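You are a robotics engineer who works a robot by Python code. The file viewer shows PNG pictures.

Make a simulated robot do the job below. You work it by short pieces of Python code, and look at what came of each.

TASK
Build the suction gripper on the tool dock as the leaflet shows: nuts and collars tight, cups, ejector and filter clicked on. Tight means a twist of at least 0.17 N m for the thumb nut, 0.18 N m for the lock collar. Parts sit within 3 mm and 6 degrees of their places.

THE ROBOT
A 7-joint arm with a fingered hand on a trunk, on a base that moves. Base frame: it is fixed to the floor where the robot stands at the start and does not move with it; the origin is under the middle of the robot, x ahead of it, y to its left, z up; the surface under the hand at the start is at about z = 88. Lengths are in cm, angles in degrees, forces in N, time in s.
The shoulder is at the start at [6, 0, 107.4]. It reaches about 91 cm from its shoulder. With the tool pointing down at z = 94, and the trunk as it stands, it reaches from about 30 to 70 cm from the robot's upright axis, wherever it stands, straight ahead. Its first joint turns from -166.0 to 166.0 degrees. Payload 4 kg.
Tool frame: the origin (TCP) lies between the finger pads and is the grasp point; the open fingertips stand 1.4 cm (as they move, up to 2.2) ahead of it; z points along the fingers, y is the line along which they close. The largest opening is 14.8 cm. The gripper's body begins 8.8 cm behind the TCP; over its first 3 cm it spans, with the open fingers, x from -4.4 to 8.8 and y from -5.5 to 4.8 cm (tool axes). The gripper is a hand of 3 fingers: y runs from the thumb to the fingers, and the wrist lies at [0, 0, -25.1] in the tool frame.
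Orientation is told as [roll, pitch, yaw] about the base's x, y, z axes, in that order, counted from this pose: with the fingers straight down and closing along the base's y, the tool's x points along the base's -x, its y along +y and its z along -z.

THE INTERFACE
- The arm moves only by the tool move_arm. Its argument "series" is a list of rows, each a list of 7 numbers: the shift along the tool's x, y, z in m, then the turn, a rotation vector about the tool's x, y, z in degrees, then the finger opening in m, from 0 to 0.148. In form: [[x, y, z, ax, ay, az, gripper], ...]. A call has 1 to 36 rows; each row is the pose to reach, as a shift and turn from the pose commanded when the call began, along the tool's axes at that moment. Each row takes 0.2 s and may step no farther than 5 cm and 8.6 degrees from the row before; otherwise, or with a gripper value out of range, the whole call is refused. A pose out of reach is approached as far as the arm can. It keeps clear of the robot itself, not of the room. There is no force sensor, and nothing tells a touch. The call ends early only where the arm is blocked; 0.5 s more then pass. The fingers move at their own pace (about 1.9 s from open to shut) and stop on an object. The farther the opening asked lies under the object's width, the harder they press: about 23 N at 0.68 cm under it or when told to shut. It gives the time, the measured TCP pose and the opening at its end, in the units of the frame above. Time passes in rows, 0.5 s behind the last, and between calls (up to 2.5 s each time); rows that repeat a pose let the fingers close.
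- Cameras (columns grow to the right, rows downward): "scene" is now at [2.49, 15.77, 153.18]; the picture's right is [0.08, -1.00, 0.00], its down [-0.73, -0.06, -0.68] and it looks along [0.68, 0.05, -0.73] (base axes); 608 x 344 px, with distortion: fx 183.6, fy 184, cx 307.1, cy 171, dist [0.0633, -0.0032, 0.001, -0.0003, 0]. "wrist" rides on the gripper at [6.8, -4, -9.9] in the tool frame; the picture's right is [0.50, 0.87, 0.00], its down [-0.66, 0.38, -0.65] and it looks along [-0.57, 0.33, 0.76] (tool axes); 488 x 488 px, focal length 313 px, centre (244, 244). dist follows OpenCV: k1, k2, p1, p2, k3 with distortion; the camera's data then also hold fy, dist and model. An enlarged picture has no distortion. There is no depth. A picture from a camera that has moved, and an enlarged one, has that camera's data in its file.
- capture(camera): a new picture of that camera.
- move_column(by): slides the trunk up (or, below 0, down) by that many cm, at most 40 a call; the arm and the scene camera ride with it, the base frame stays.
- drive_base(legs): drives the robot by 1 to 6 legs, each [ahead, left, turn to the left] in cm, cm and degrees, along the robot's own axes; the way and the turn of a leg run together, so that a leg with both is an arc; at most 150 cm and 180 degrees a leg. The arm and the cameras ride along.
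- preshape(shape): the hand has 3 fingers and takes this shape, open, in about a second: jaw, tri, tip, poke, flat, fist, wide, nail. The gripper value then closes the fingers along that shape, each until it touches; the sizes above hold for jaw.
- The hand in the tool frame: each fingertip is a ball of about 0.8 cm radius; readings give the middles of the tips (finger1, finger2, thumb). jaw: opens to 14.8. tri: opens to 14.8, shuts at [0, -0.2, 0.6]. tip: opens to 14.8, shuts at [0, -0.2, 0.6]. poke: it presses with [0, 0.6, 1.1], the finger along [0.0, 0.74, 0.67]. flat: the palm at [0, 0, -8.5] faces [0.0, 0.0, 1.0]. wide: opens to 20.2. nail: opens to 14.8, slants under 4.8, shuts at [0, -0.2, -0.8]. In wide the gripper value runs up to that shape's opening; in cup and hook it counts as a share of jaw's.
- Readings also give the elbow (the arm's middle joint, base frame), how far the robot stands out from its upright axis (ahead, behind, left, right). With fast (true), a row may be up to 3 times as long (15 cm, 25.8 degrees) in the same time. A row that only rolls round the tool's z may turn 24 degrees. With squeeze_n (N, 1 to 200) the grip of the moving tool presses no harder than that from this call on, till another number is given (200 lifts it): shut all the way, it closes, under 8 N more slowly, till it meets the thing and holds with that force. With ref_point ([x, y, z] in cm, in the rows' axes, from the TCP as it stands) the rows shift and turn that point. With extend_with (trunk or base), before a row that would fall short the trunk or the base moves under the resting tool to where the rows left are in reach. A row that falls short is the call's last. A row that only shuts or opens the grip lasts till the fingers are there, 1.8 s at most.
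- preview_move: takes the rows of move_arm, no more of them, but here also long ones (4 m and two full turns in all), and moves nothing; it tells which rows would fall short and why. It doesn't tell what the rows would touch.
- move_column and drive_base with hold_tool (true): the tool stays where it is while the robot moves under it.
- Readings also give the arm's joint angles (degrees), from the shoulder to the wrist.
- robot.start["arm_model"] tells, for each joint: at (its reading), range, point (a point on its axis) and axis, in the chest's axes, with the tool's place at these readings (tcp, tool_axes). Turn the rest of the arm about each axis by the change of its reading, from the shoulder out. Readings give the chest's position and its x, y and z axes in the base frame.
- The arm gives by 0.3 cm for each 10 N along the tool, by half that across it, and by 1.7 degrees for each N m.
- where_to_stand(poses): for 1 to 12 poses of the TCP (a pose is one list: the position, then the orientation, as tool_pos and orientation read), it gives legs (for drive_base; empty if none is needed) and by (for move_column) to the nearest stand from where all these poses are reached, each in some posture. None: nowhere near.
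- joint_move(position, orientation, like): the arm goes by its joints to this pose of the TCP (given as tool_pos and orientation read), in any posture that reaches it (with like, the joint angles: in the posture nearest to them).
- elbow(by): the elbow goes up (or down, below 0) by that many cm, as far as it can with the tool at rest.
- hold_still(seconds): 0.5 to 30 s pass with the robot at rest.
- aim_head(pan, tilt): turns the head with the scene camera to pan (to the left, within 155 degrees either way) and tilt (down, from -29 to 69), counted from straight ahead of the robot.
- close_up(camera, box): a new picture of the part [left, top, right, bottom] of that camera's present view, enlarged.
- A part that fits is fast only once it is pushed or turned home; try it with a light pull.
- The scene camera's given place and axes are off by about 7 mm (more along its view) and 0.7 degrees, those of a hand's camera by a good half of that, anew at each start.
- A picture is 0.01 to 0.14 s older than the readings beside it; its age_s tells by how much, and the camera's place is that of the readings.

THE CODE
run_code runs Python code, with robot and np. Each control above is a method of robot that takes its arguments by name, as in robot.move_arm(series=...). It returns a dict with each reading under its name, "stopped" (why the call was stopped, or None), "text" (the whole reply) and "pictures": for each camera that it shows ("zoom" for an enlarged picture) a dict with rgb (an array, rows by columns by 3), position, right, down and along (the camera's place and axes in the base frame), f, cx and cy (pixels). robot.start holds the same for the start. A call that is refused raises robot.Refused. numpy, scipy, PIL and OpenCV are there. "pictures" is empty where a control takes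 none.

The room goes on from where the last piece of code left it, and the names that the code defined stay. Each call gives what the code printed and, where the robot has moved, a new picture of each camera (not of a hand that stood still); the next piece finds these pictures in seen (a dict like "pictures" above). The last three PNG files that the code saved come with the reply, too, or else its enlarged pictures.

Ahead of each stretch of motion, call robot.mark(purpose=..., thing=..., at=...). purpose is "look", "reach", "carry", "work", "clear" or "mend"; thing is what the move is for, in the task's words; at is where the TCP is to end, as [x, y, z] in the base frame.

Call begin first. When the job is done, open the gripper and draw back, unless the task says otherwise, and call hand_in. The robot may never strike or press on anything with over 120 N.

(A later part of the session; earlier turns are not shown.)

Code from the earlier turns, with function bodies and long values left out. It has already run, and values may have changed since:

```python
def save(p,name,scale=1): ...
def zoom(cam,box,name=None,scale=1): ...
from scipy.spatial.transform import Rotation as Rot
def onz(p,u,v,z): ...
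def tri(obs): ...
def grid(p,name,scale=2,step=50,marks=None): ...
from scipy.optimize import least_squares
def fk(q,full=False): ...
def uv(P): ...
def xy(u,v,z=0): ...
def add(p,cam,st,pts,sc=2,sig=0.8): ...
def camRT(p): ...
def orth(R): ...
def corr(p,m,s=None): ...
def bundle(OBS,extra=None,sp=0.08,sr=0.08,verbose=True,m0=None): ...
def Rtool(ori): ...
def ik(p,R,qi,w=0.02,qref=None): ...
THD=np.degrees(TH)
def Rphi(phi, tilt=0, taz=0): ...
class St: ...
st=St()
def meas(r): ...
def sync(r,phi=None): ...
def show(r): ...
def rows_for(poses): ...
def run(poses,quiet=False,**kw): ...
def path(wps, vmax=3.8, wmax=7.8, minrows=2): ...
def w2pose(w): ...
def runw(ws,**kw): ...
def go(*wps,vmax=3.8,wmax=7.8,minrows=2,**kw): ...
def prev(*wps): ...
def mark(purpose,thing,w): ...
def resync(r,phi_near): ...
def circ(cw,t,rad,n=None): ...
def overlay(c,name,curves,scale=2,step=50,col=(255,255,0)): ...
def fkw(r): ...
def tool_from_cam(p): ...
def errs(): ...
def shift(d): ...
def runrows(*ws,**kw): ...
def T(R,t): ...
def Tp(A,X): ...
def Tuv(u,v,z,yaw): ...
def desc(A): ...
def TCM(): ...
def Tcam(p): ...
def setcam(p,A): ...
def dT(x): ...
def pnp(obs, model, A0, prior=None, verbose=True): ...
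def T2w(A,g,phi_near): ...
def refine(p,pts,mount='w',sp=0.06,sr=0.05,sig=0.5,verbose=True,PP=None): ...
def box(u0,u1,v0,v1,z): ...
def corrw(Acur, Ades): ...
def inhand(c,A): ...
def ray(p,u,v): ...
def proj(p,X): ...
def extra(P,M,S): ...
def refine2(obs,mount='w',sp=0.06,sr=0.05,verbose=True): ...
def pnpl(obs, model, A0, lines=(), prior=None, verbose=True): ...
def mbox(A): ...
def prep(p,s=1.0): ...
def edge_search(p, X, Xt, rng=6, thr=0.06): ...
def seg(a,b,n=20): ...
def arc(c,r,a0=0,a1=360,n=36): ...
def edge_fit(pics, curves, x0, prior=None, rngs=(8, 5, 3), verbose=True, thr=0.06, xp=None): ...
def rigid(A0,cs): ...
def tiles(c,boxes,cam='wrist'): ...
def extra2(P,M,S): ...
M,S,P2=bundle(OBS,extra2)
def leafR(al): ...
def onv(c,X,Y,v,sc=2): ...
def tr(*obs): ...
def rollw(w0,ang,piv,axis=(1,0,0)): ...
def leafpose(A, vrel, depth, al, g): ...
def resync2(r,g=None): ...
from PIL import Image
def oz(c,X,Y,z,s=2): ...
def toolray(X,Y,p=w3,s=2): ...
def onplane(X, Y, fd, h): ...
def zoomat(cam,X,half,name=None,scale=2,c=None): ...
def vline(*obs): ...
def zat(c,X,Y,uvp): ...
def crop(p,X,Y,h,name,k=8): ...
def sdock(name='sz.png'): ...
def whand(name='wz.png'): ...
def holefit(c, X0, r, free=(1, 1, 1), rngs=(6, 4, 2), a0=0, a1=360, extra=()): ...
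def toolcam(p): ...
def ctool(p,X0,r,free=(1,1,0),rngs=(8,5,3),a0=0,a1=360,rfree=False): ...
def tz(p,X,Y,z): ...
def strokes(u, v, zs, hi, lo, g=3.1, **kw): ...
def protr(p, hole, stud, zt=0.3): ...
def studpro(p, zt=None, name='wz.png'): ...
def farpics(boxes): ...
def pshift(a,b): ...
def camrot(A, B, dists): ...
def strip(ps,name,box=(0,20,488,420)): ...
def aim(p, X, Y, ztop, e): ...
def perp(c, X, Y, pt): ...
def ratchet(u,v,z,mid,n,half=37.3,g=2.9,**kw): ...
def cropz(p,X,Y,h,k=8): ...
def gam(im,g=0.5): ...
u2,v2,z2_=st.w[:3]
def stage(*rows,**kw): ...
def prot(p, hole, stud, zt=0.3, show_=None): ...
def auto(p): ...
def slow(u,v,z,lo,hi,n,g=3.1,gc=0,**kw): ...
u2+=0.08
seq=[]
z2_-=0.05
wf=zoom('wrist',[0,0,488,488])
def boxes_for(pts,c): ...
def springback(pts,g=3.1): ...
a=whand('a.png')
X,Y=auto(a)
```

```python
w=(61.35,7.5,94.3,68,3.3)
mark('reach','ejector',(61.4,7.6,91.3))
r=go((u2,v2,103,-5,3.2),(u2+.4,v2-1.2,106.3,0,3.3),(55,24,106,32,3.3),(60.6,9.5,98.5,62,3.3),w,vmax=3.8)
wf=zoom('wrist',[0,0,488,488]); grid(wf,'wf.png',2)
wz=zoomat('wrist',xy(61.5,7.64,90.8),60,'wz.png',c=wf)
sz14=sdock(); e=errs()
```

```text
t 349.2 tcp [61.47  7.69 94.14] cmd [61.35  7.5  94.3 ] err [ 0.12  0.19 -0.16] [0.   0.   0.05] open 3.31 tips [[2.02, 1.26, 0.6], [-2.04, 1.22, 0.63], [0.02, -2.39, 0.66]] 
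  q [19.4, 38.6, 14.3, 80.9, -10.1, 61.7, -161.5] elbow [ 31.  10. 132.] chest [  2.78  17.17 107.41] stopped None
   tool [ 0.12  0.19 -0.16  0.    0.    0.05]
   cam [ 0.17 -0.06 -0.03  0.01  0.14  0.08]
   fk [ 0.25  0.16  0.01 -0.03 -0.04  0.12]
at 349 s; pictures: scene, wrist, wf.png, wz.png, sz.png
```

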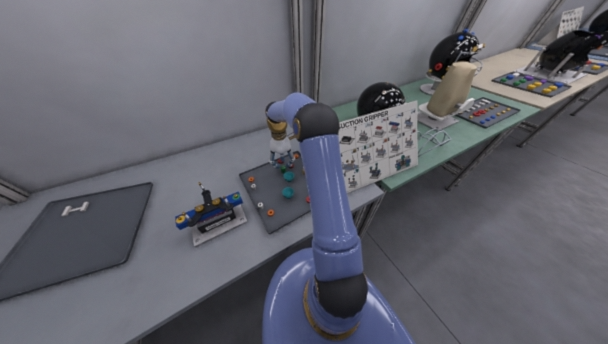

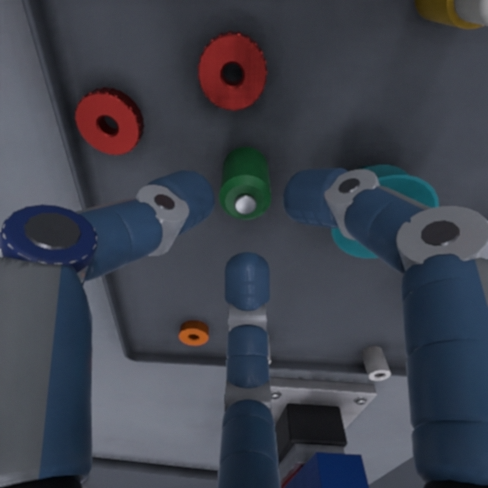

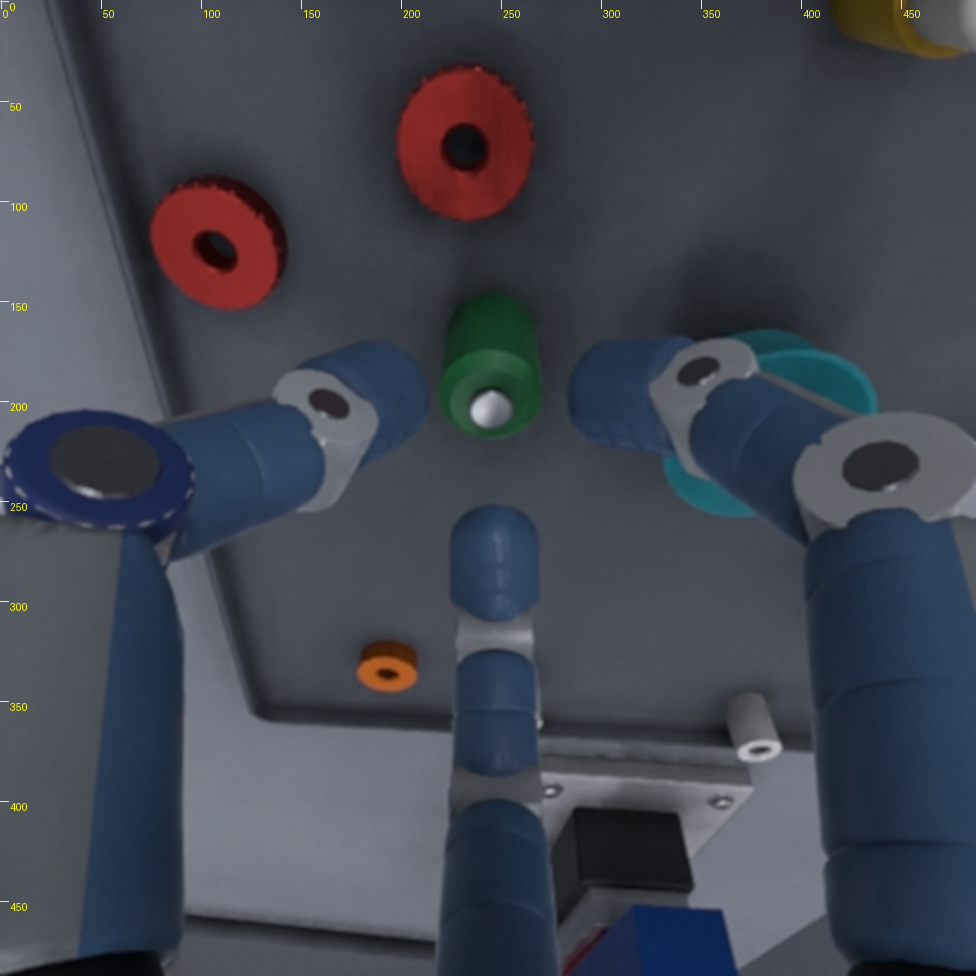

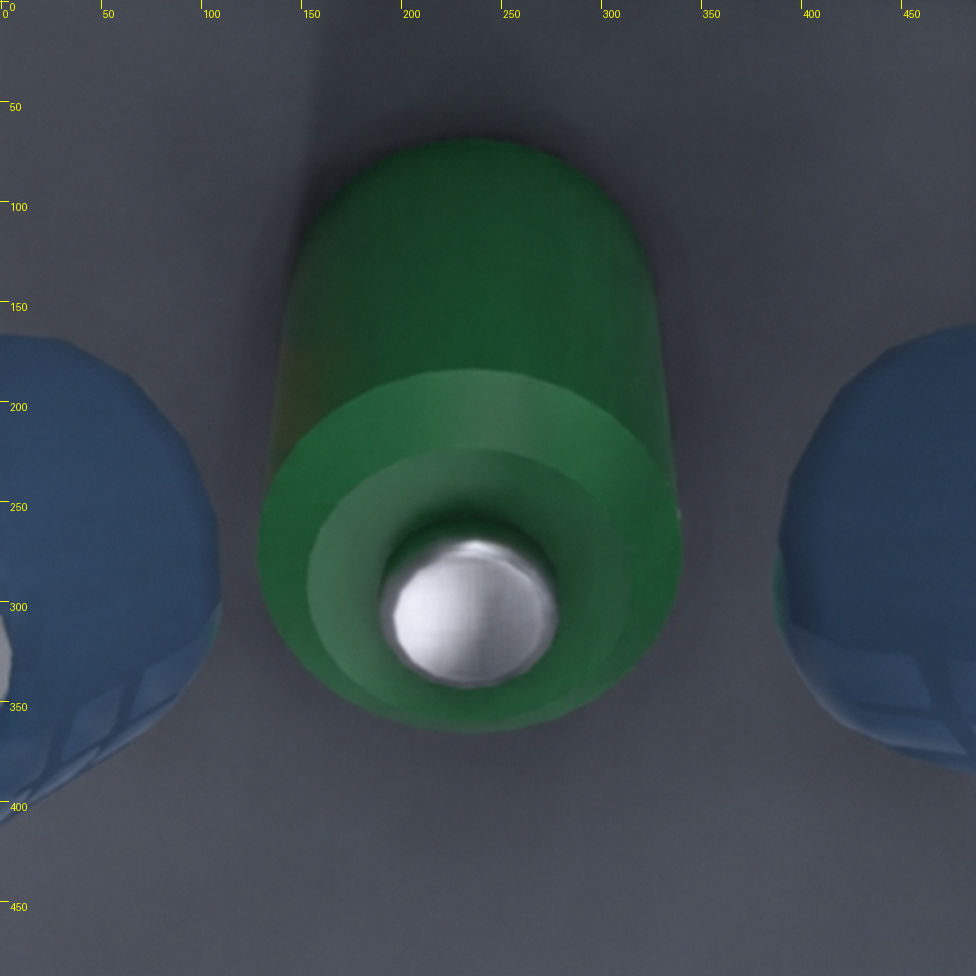

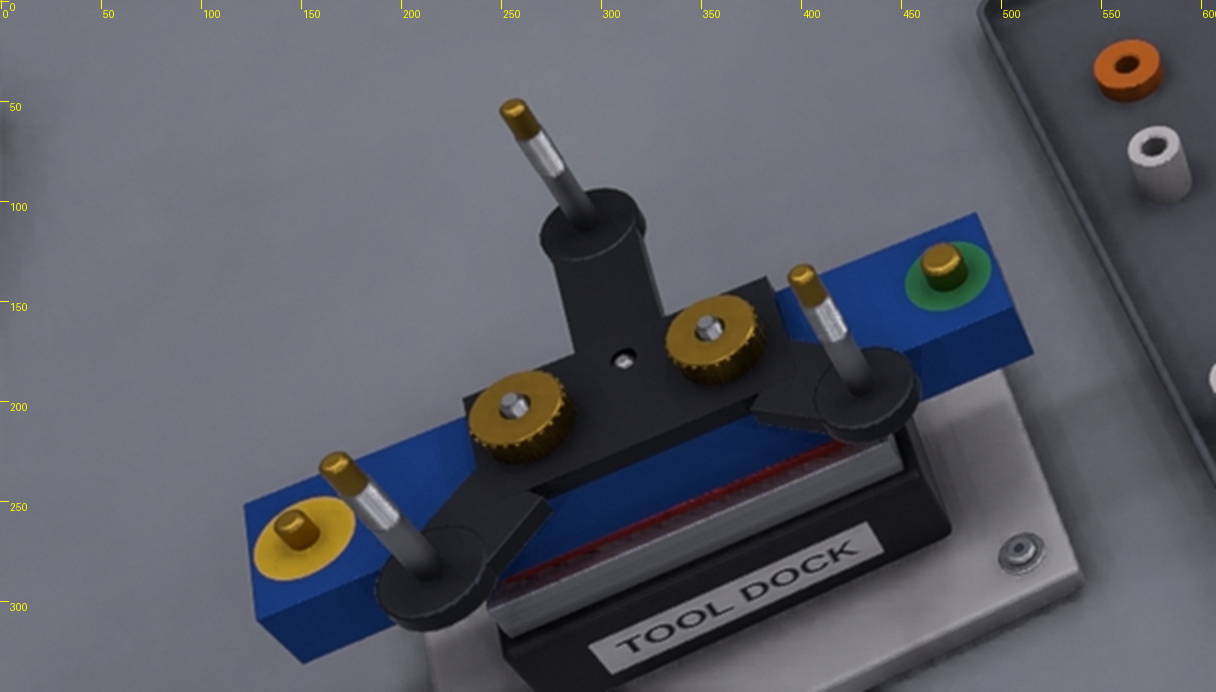

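```python
cw=corr(wz,M['w'])
# unknowns: u,v,radius,shoulder z; the foot stands on the floor
def ejc(x): return [arc(xy(x[0],x[1],88.7),x[2],205,335,24),arc(xy(x[0],x[1],x[3]),x[2],0,360,48)]
X0=oz(cw,470,556,91.4); print(X0)
x=edge_fit([cw],ejc,[X0[0],X0[1],1.1,91.4],rngs=(14,8,4,3),thr=0.03); print(x)
EJ=dict(r=x[2],zs=x[3]-88.7)
EJ['zt']=zat(cw,470,584,x[:2])-88.7; EJ['zb']=zat(cw,468,619,x[:2])-88.7; print(EJ)
overlay(cw,'o.png',[c_[0] for c_ in ejc(x)]+[arc(xy(x[0],x[1],88.7+EJ['zt']),0.83)[0],arc(xy(x[0],x[1],88.7+EJ['zb']),0.37)[0]])
u,v=aim(wz,470,556,x[3],e)
```

```text
[61.62  7.71 91.4 ]
  edge fit n 72 inliers 70 med 0.25
[61.63902236  7.60563102  1.18985123 91.62402747]
{'r': np.float64(1.1898512293961816), 'zs': np.float64(2.9240274736426812), 'zt': np.float64(3.158315275824137), 'zb': np.float64(3.5039669838831458)}
  in tool [-0.15 -0.08  2.62] move [0.18 0.09]
at 349 s; pictures: o.png
```

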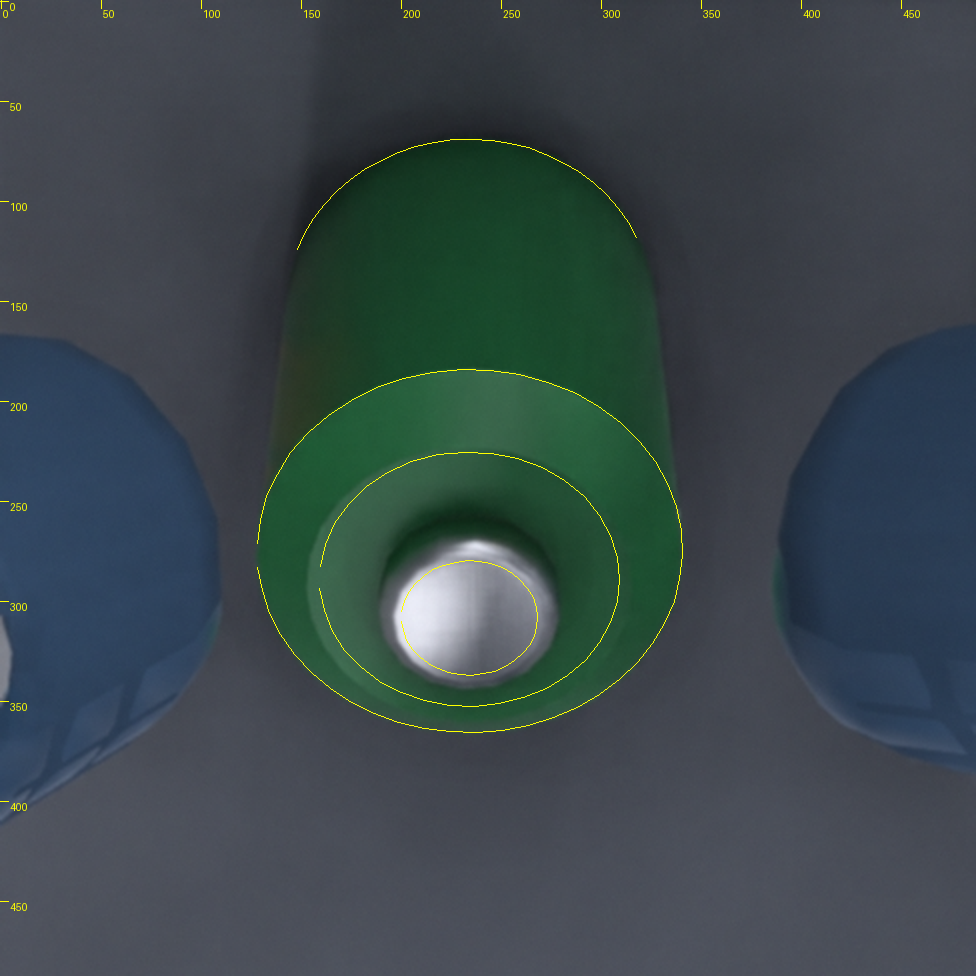

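```python
w=(u,v,91.45,68,3.3)
r=go((u,v,92.8,68,3.3),w,vmax=1.3)
g0=whand(None)
r=runrows((u,v,91.45,68,0),squeeze_n=10)
g1=whand(None); strip([g0,g1],'seq.png',(0,0,488,488)); e=errs()
```

```text
t 350.4 tcp [61.66  7.69 91.3 ] cmd [61.53  7.59 91.45] err [ 0.14  0.1  -0.15] [0.05 0.08 0.15] open 3.31 tips [[2.02, 1.26, 0.6], [-2.04, 1.22, 0.63], [0.02, -2.39, 0.66]] 
  q [19.1, 41.0, 14.1, 82.0, -10.8, 58.4, -160.8] elbow [ 32.  10. 130.] chest [  2.78  17.16 107.41] stopped None
t 351.5 tcp [61.68  7.69 91.32] cmd [61.53  7.59 91.45] err [ 0.15  0.1  -0.13] [0.   0.   0.15] open 2.19 tips [[1.56, 0.76, 0.45], [-1.47, 0.9, 0.58], [0.06, -1.81, 0.49]] 
  q [19.1, 41.0, 14.1, 82.0, -10.8, 58.4, -160.8] elbow [ 32.  10. 130.] chest [  2.79  17.16 107.41] stopped None
   tool [ 0.15  0.1  -0.13  0.    0.    0.15]
   cam [0.19 0.14 0.08 0.05 0.05 0.1 ]
   fk [0.24 0.21 0.05 0.02 0.08 0.09]
at 352 s; pictures: scene, wrist, seq.png
```

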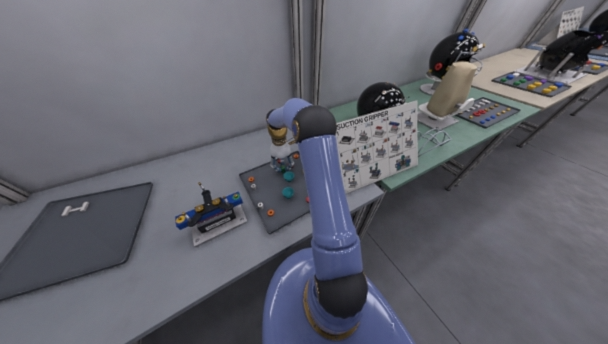

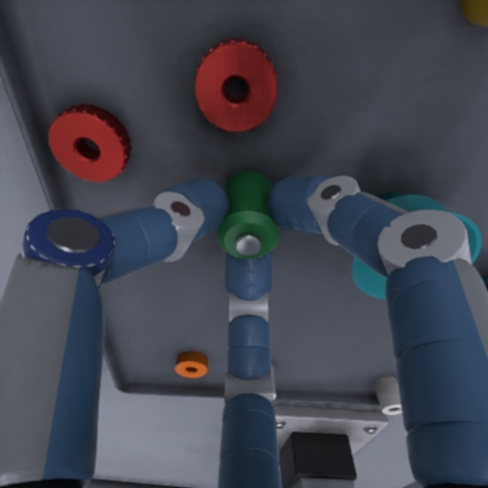

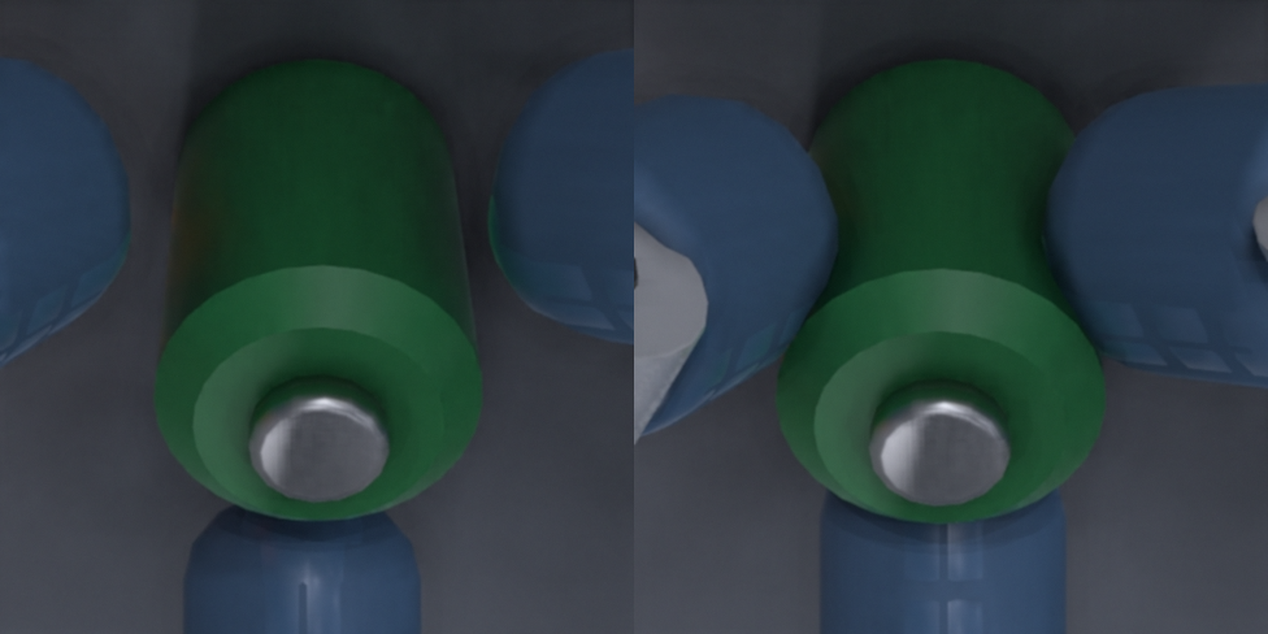

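```python
NG=oz(sz14,940,258,98.6); NY=oz(sz14,290,521,98.6); print(NG,NY)
ug,vg=NG[0]-0.08,NG[1]-0.03
w=(ug,vg,102.5,72,0)
mark('carry','ejector',(ug,vg,100.4))
r=go((u,v,93.5,68,0),(59.5,11.5,99.5,69,0),(53,25,103.6,71,0),(ug+.2,vg-.5,103.5,72,0),w,vmax=3.6)
wz=whand(); sz=sdock(); e=errs()
```

```text
[50.5  30.74 98.6 ] [50.59 48.29 98.6 ]
t 353.9 tcp [ 50.57  30.85 102.58] cmd [ 50.42  30.71 102.5 ] err [0.15 0.14 0.08] [ 0.09  0.18 -0.25] open 2.23 tips [[1.5, 0.89, 0.56], [-1.49, 0.82, 0.48], [0.06, -1.81, 0.49]] 
  q [1.7, 18.4, 24.2, 98.7, -8.1, 64.7, -136.9] elbow [ 23.  18. 138.] chest [  2.78  17.17 107.41] stopped None
   tool [ 0.15  0.14  0.08  0.06  0.19 -0.25]
   cam [ 0.25 -0.08  0.17  0.14  0.11 -0.2 ]
   fk [ 0.28  0.02  0.16  0.08  0.1  -0.29]
at 354 s; pictures: scene, wrist, wz.png, sz.png
```

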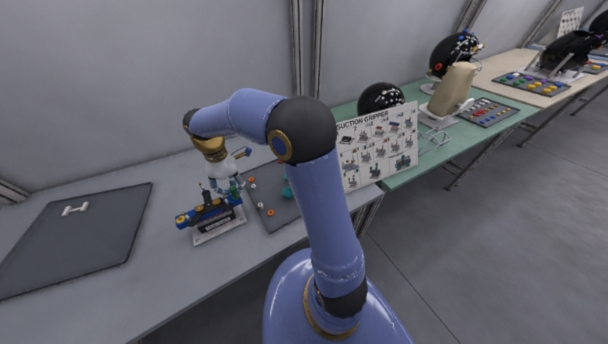

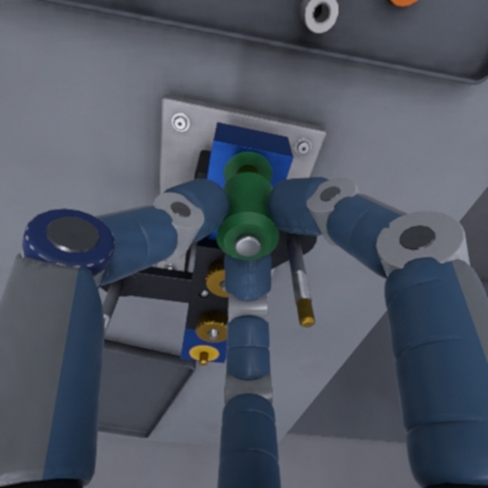

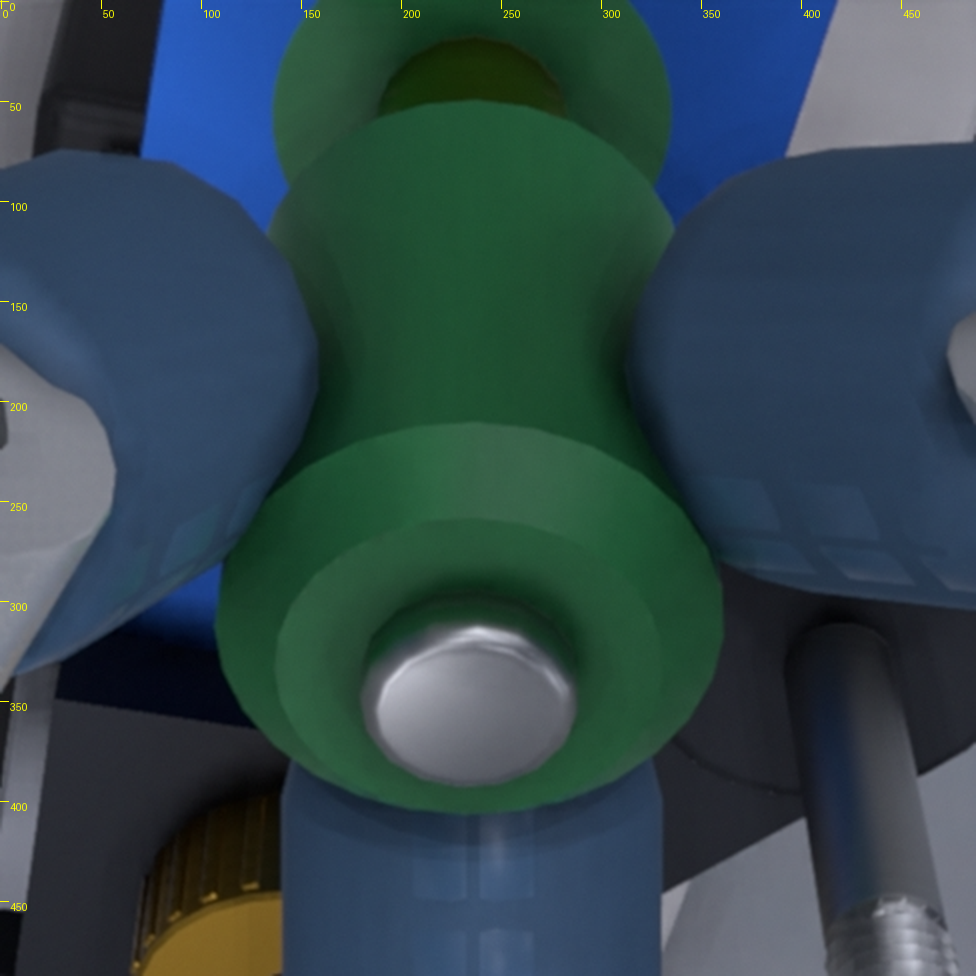

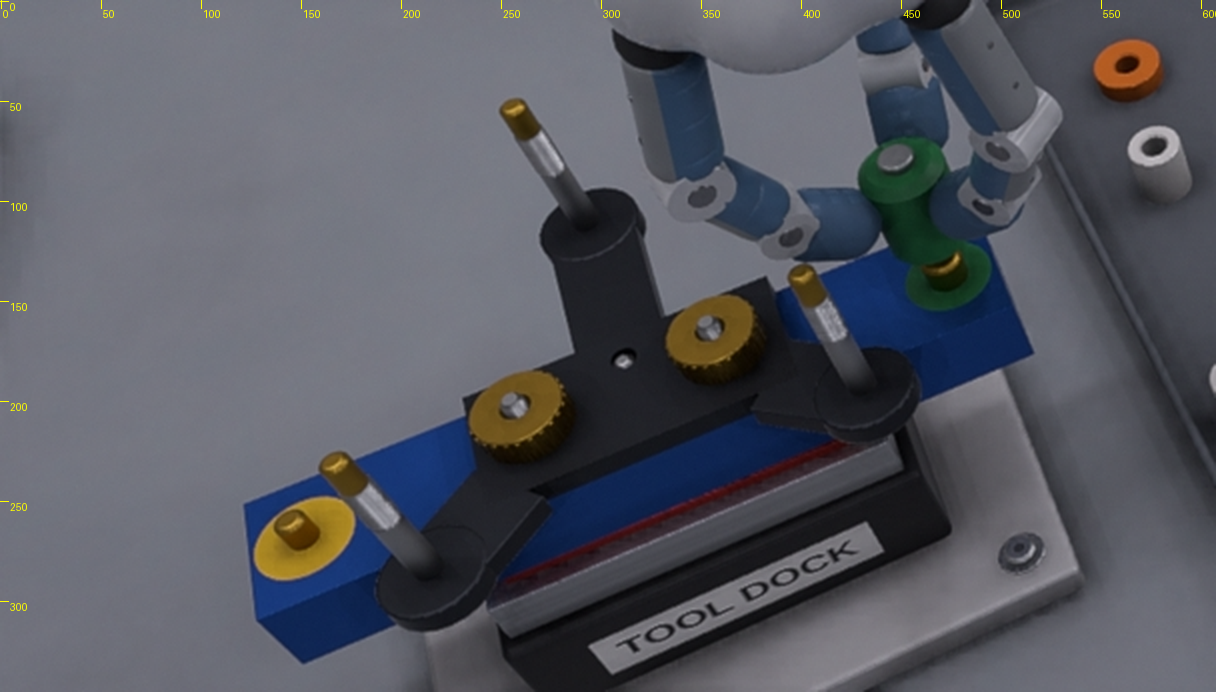

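```python
def rev(c0,tilt,circs,cam_az=None):
    # circles of a round part: (radius, height over c0, from, to); angles count from the side facing the camera
    R=Rot.from_rotvec(xy(-tilt[1],tilt[0],0),degrees=True).as_matrix(); out=[]
    for r_,h,a0,a1 in circs:
        n=max(8,int((a1-a0)/8)); A,B=arc([0,0,h],r_,a0+cam_az+THD,a1+cam_az+THD,n); out.append((A@R.T+xy(*c0),B@R.T+xy(*c0)))
    return out
def camaz(c,p): d=uv(c['position'])[:2]-np.array(p[:2]); return np.degrees(np.arctan2(d[1],d[0]))
def multifit(items,x0,prior,rngs=(10,6,3),thr=0.03,names=None):
    # items: list of (picture, curves(x)); common unknowns x
    x=np.array(x0,float); xp=x.copy()
    for rg in rngs:
        F=[]
        for p,cur in items:
            C=cur(x); X=np.vstack([c[0] for c in C]); Xt=np.vstack([c[1] for c in C]); k=1 if p['rgb'].shape[0]>400 else 0.5
            F.append(edge_search(p,X,Xt,max(2,int(round(rg*k))),thr))
        def f(y):
            r=[((proj(p,np.vstack([c[0] for c in cur(y)])[ok])-q[ok])*n[ok]).sum(1) for (p,cur),(q,n,ok) in zip(items,F) if ok.any()]
            return np.concatenate(r+[(y-xp)/np.array(prior)])
        s=least_squares(f,x,loss='cauchy',f_scale=0.7,x_scale='jac'); x=s.x
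    nn=sum(ok.sum() for _,_,ok in F); res=s.fun[:nn]; print('  fit n',nn,'inliers',(np.abs(res)<1).sum())
    if names:
        for (p,cur),nm in zip(items,names):
            if nm: overlay(p,nm,[c[0] for c in cur(x)])
    return x
cw=corr(wz,M['w']); aw=camaz(cw,NG); as_=camaz(sz,NG)
# x: part foot (3), lean (2), target (u,v), wrist-frame offset (3), disc radius
def cwr(x):
    o=x[7:10]; return rev(x[:3]+o,x[3:5],[(1.19,0,-55,55),(1.19,2.92,0,360),(0.9,3.17,-100,100)],aw)+rev(np.r_[x[5:7],97.66]+o,(0,0),[(x[10],0,40,110),(x[10],0,-110,-40),(0.6,0,-50,50)],aw)
def csc(x): return rev(x[:3],x[3:5],[(1.19,0,-70,20),(1.19,2.92,-180,20),(0.42,3.5,0,360)],as_)+rev(np.r_[x[5:7],97.66],(0,0),[(x[10],0,-100,100)],as_)
E0=vline((cw,469,617),(sz,895,157)); print(E0,zat(sz,895,157,E0)-3.5,zat(cw,469,617,E0)-2.92)
x=multifit([(cw,cwr),(sz,csc)],[E0[0],E0[1],zat(sz,895,157,E0)-3.5,0,0,NG[0],NG[1],0.1,0,0.1,1.3],[1,1,1,3,3,1,1,.2,.2,.2,.3],rngs=(16,10,6,3),names=['o1.png','o2.png'])
print(x.round(3),'offset',(x[:2]-x[5:7]).round(3))
```

```text
[50.71043855 30.69005817] 99.65055087043942 99.89137376582597
  fit n 207 inliers 157
[ 5.0553e+01  3.0642e+01  9.9775e+01  4.1900e-01  2.7300e-01  5.0511e+01
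  3.0752e+01  1.4500e-01 -3.0000e-03  2.7200e-01  1.2400e+00] offset [ 0.042 -0.11 ]
at 354 s; pictures: o1.png, o2.png
```

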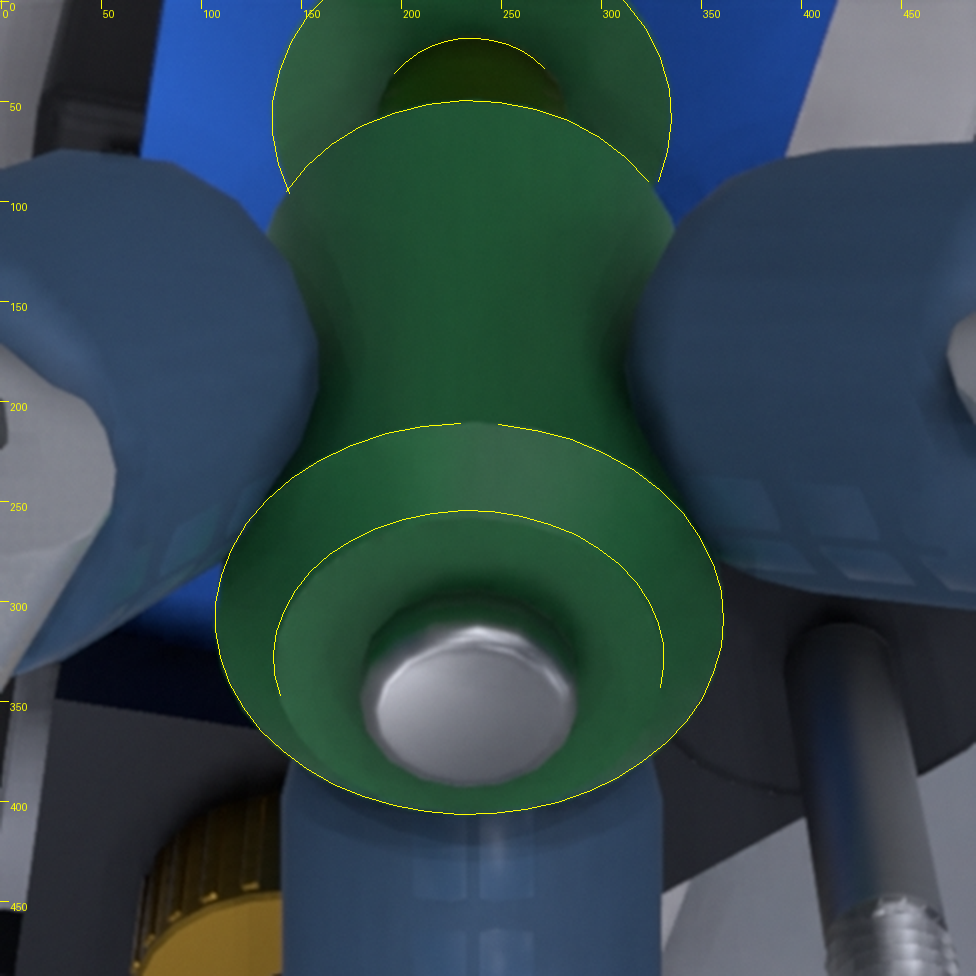

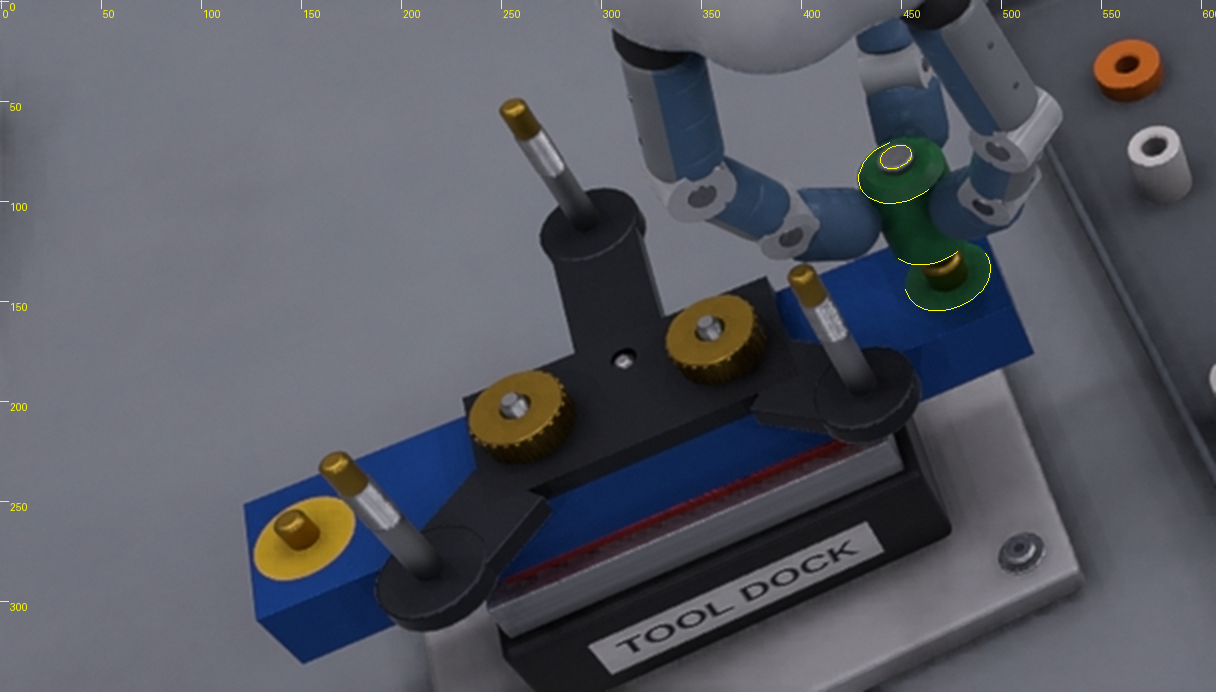

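```python
ug,vg=st.w[0]-0.04,st.w[1]+0.11
r=runrows(*[(ug,vg,z,72,0) for z in (102.1,101.7,101.35,101.0,100.75)])
def ejz(sz,x0):
    y=multifit([(sz,lambda y:rev([x[5],y[0],y[1]],(0,0),[(1.19,2.92,-180,20),(0.42,3.5,0,360)],as_))],[x[6],x0],[.3,1],rngs=(12,8,4)); return y.round(2)
wz=whand(); sz=sdock(); e=errs(); print(ejz(sz,97.95))
```

```text
t 355.2 tcp [ 50.38  30.97 100.68] cmd [ 50.38  30.82 100.75] err [-0.    0.15 -0.07] [ 0.23  0.22 -0.25] open 2.2 tips [[1.33, 0.85, 0.48], [-1.4, 0.72, 0.5], [-0.05, -1.61, 0.4]] 
  q [1.3, 19.6, 24.1, 100.6, -8.7, 61.9, -136.2] elbow [ 23.  18. 138.] chest [  2.78  17.16 107.41] stopped None
   tool [-0.    0.15 -0.07  0.19  0.25 -0.25]
   cam [ 0.06  0.03  0.02  0.19  0.25 -0.24]
   fk [ 0.17  0.12  0.03  0.1   0.29 -0.17]
  fit n 70 inliers 52
[30.84 98.01]
at 355 s; pictures: scene, wrist, wz.png, sz.png
```

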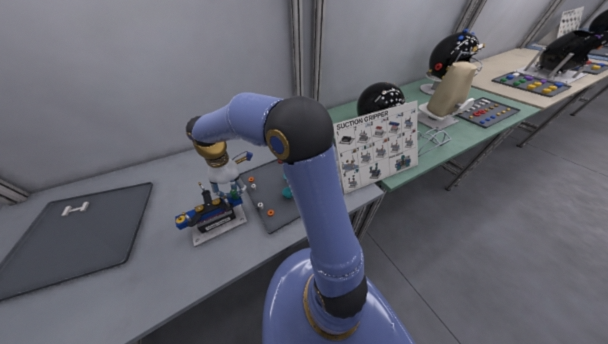

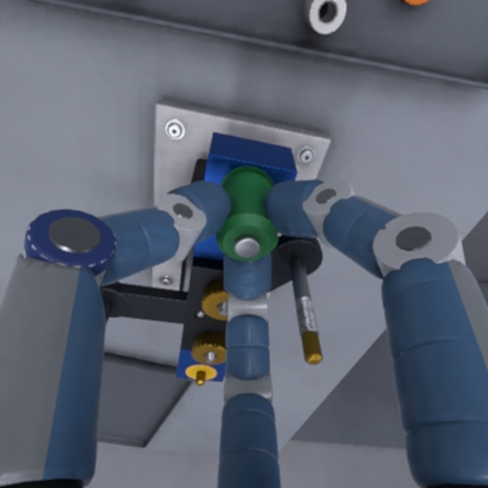

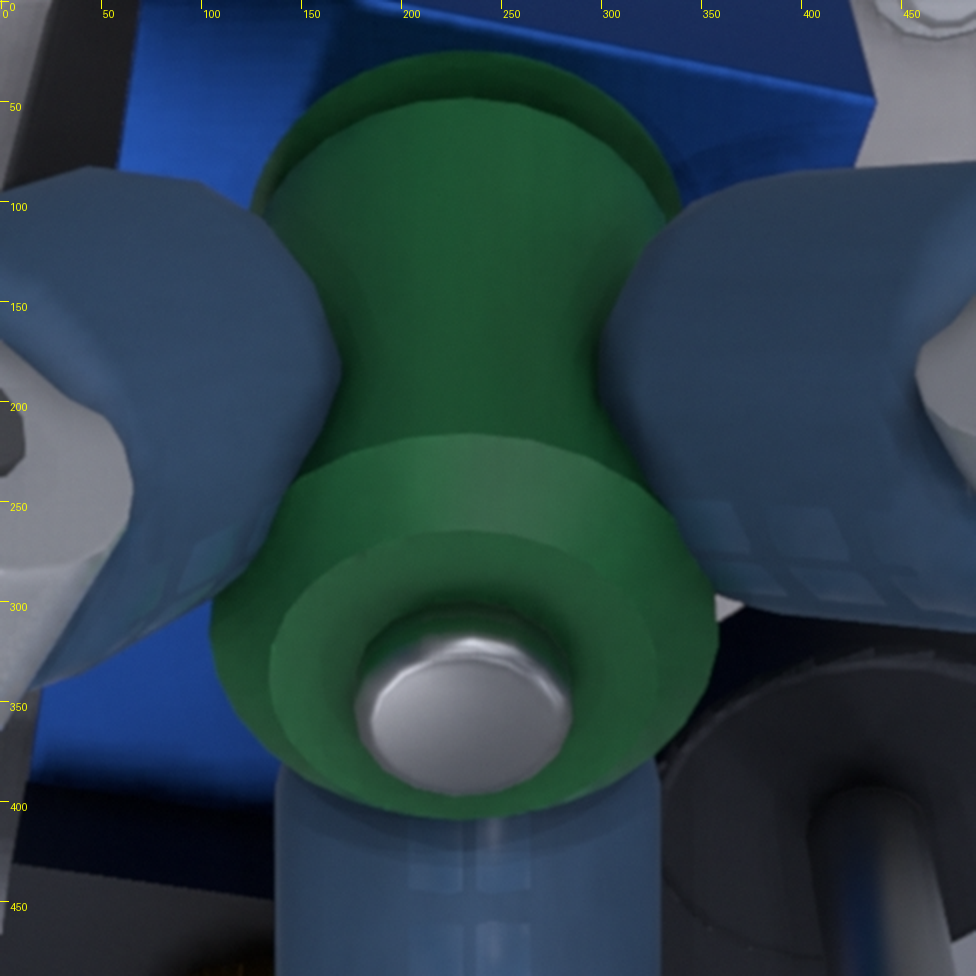

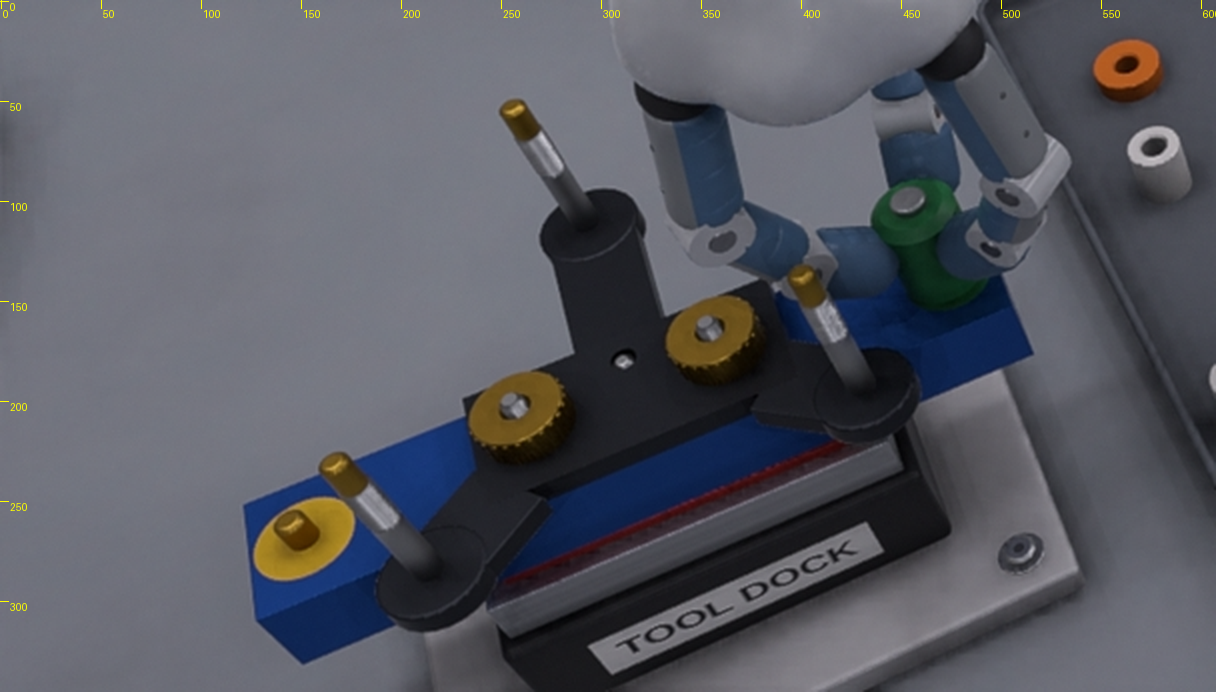

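```python
mark('work','ejector',(ug,vg,100.3))
r=runrows(*[(ug,vg,z,72,0) for z in (100.55,100.35)])
wz=whand(); sz=sdock(); e=errs(); print(ejz(sz,97.8))
```

```text
t 355.8 tcp [ 50.44  30.87 100.51] cmd [ 50.38  30.82 100.35] err [0.06 0.05 0.16] [ 0.18  0.13 -0.25] open 2.2 tips [[1.29, 0.76, 0.33], [-1.24, 0.61, 0.47], [-0.05, -1.61, 0.4]] 
  q [1.3, 19.7, 24.1, 100.8, -8.8, 61.4, -136.2] elbow [ 23.  18. 138.] chest [  2.64  17.13 107.35] stopped None
   tool [ 0.06  0.05  0.16  0.16  0.16 -0.25]
   cam [ 0.14  0.05  0.1   0.21  0.12 -0.22]
   fk [ 0.11  0.13  0.21  0.17  0.07 -0.08]
  fit n 70 inliers 44
[30.82 97.83]
at 356 s; pictures: scene, wrist, wz.png, sz.png
```

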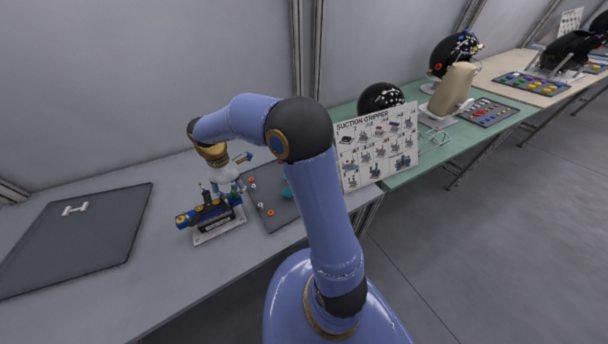

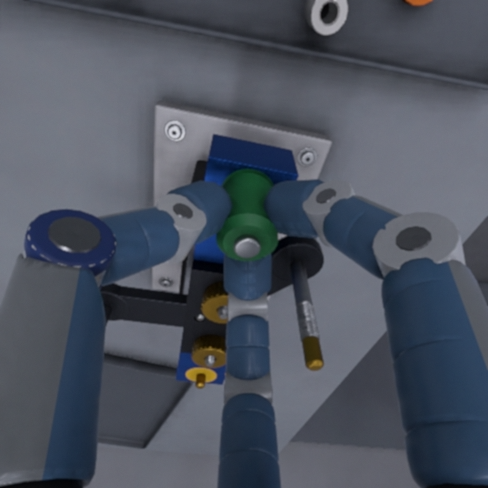

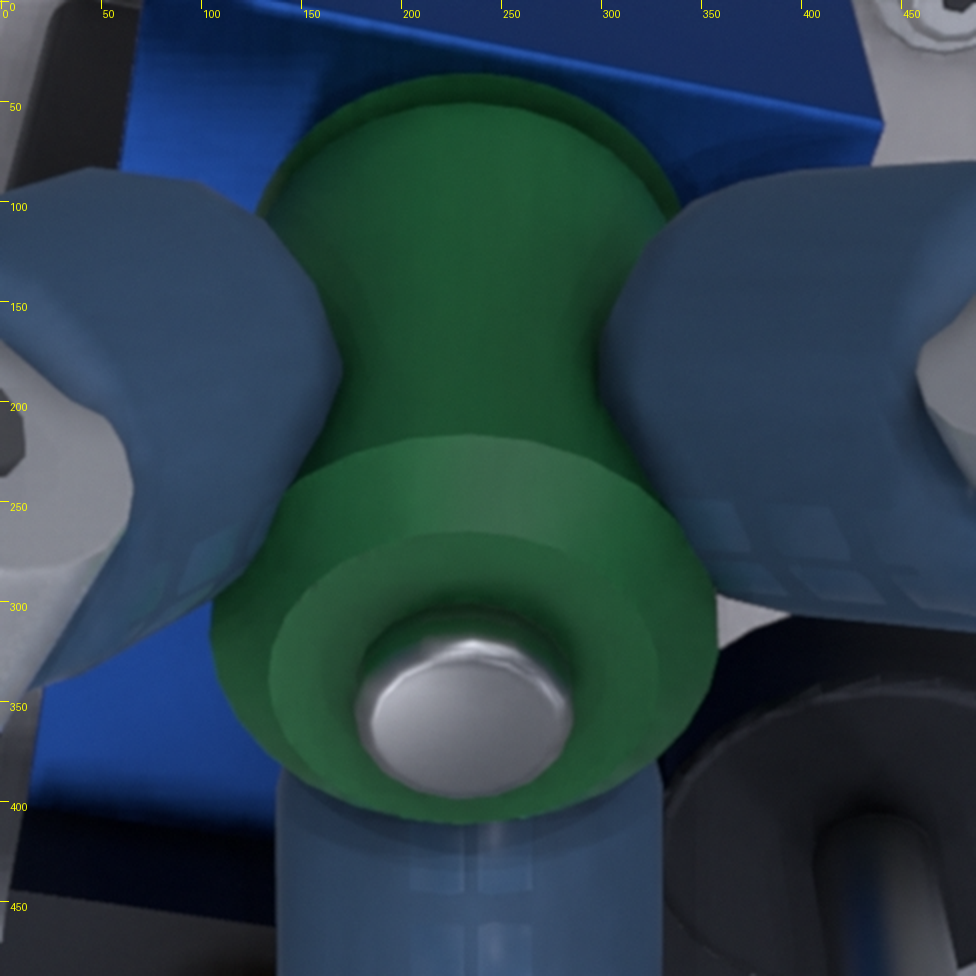

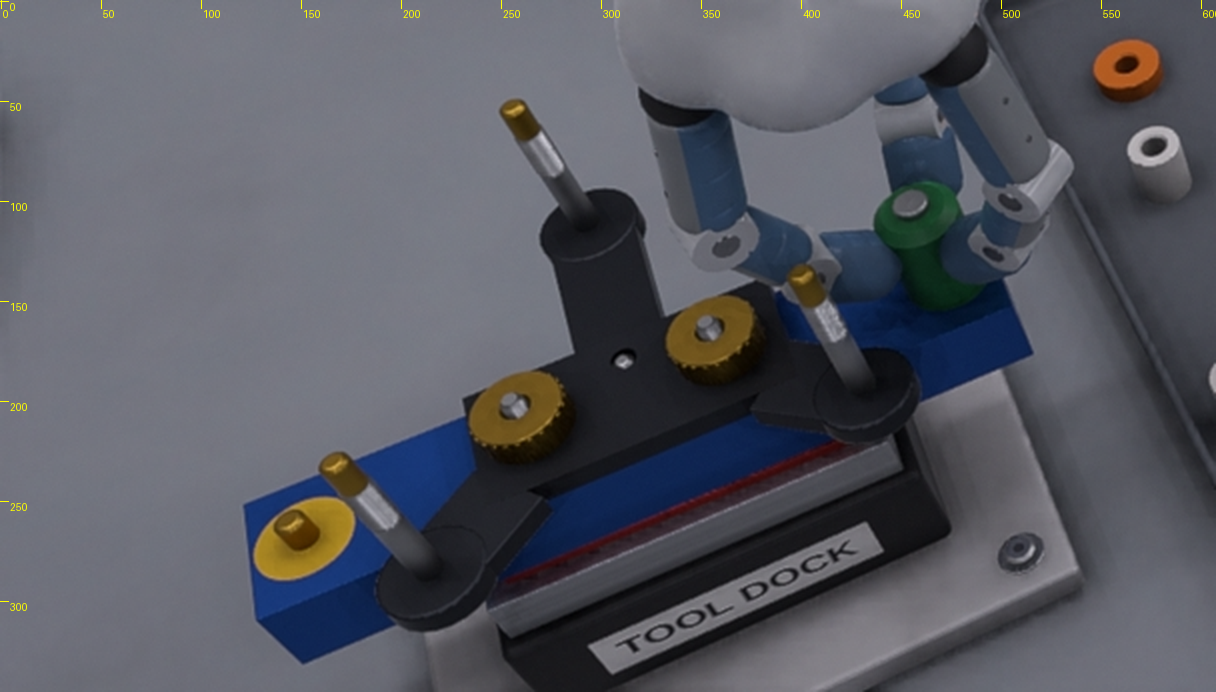

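```python
r=runrows(*[(ug,vg,z,72,0) for z in (100.15,99.95)])
wz=whand(); sz=sdock(); e=errs(); print(ejz(sz,97.7))
```

```text
t 356.5 tcp [ 50.48  30.82 100.33] cmd [50.38 30.82 99.95] err [0.1  0.   0.38] [ 0.22 -0.01 -0.25] open 2.21 tips [[1.41, 0.8, 0.52], [-1.28, 0.75, 0.46], [-0.05, -1.61, 0.4]] 
  q [1.3, 19.9, 24.0, 100.9, -8.9, 61.1, -136.0] elbow [ 23.  18. 138.] chest [  2.59  17.11 107.36] stopped None
   tool [ 0.1   0.    0.38  0.22  0.03 -0.25]
   cam [ 0.15 -0.09  0.38  0.2   0.   -0.36]
   fk [ 0.14  0.03  0.44  0.17  0.02 -0.33]
  fit n 70 inliers 48
[30.79 97.75]
at 357 s; pictures: scene, wrist, wz.png, sz.png
```

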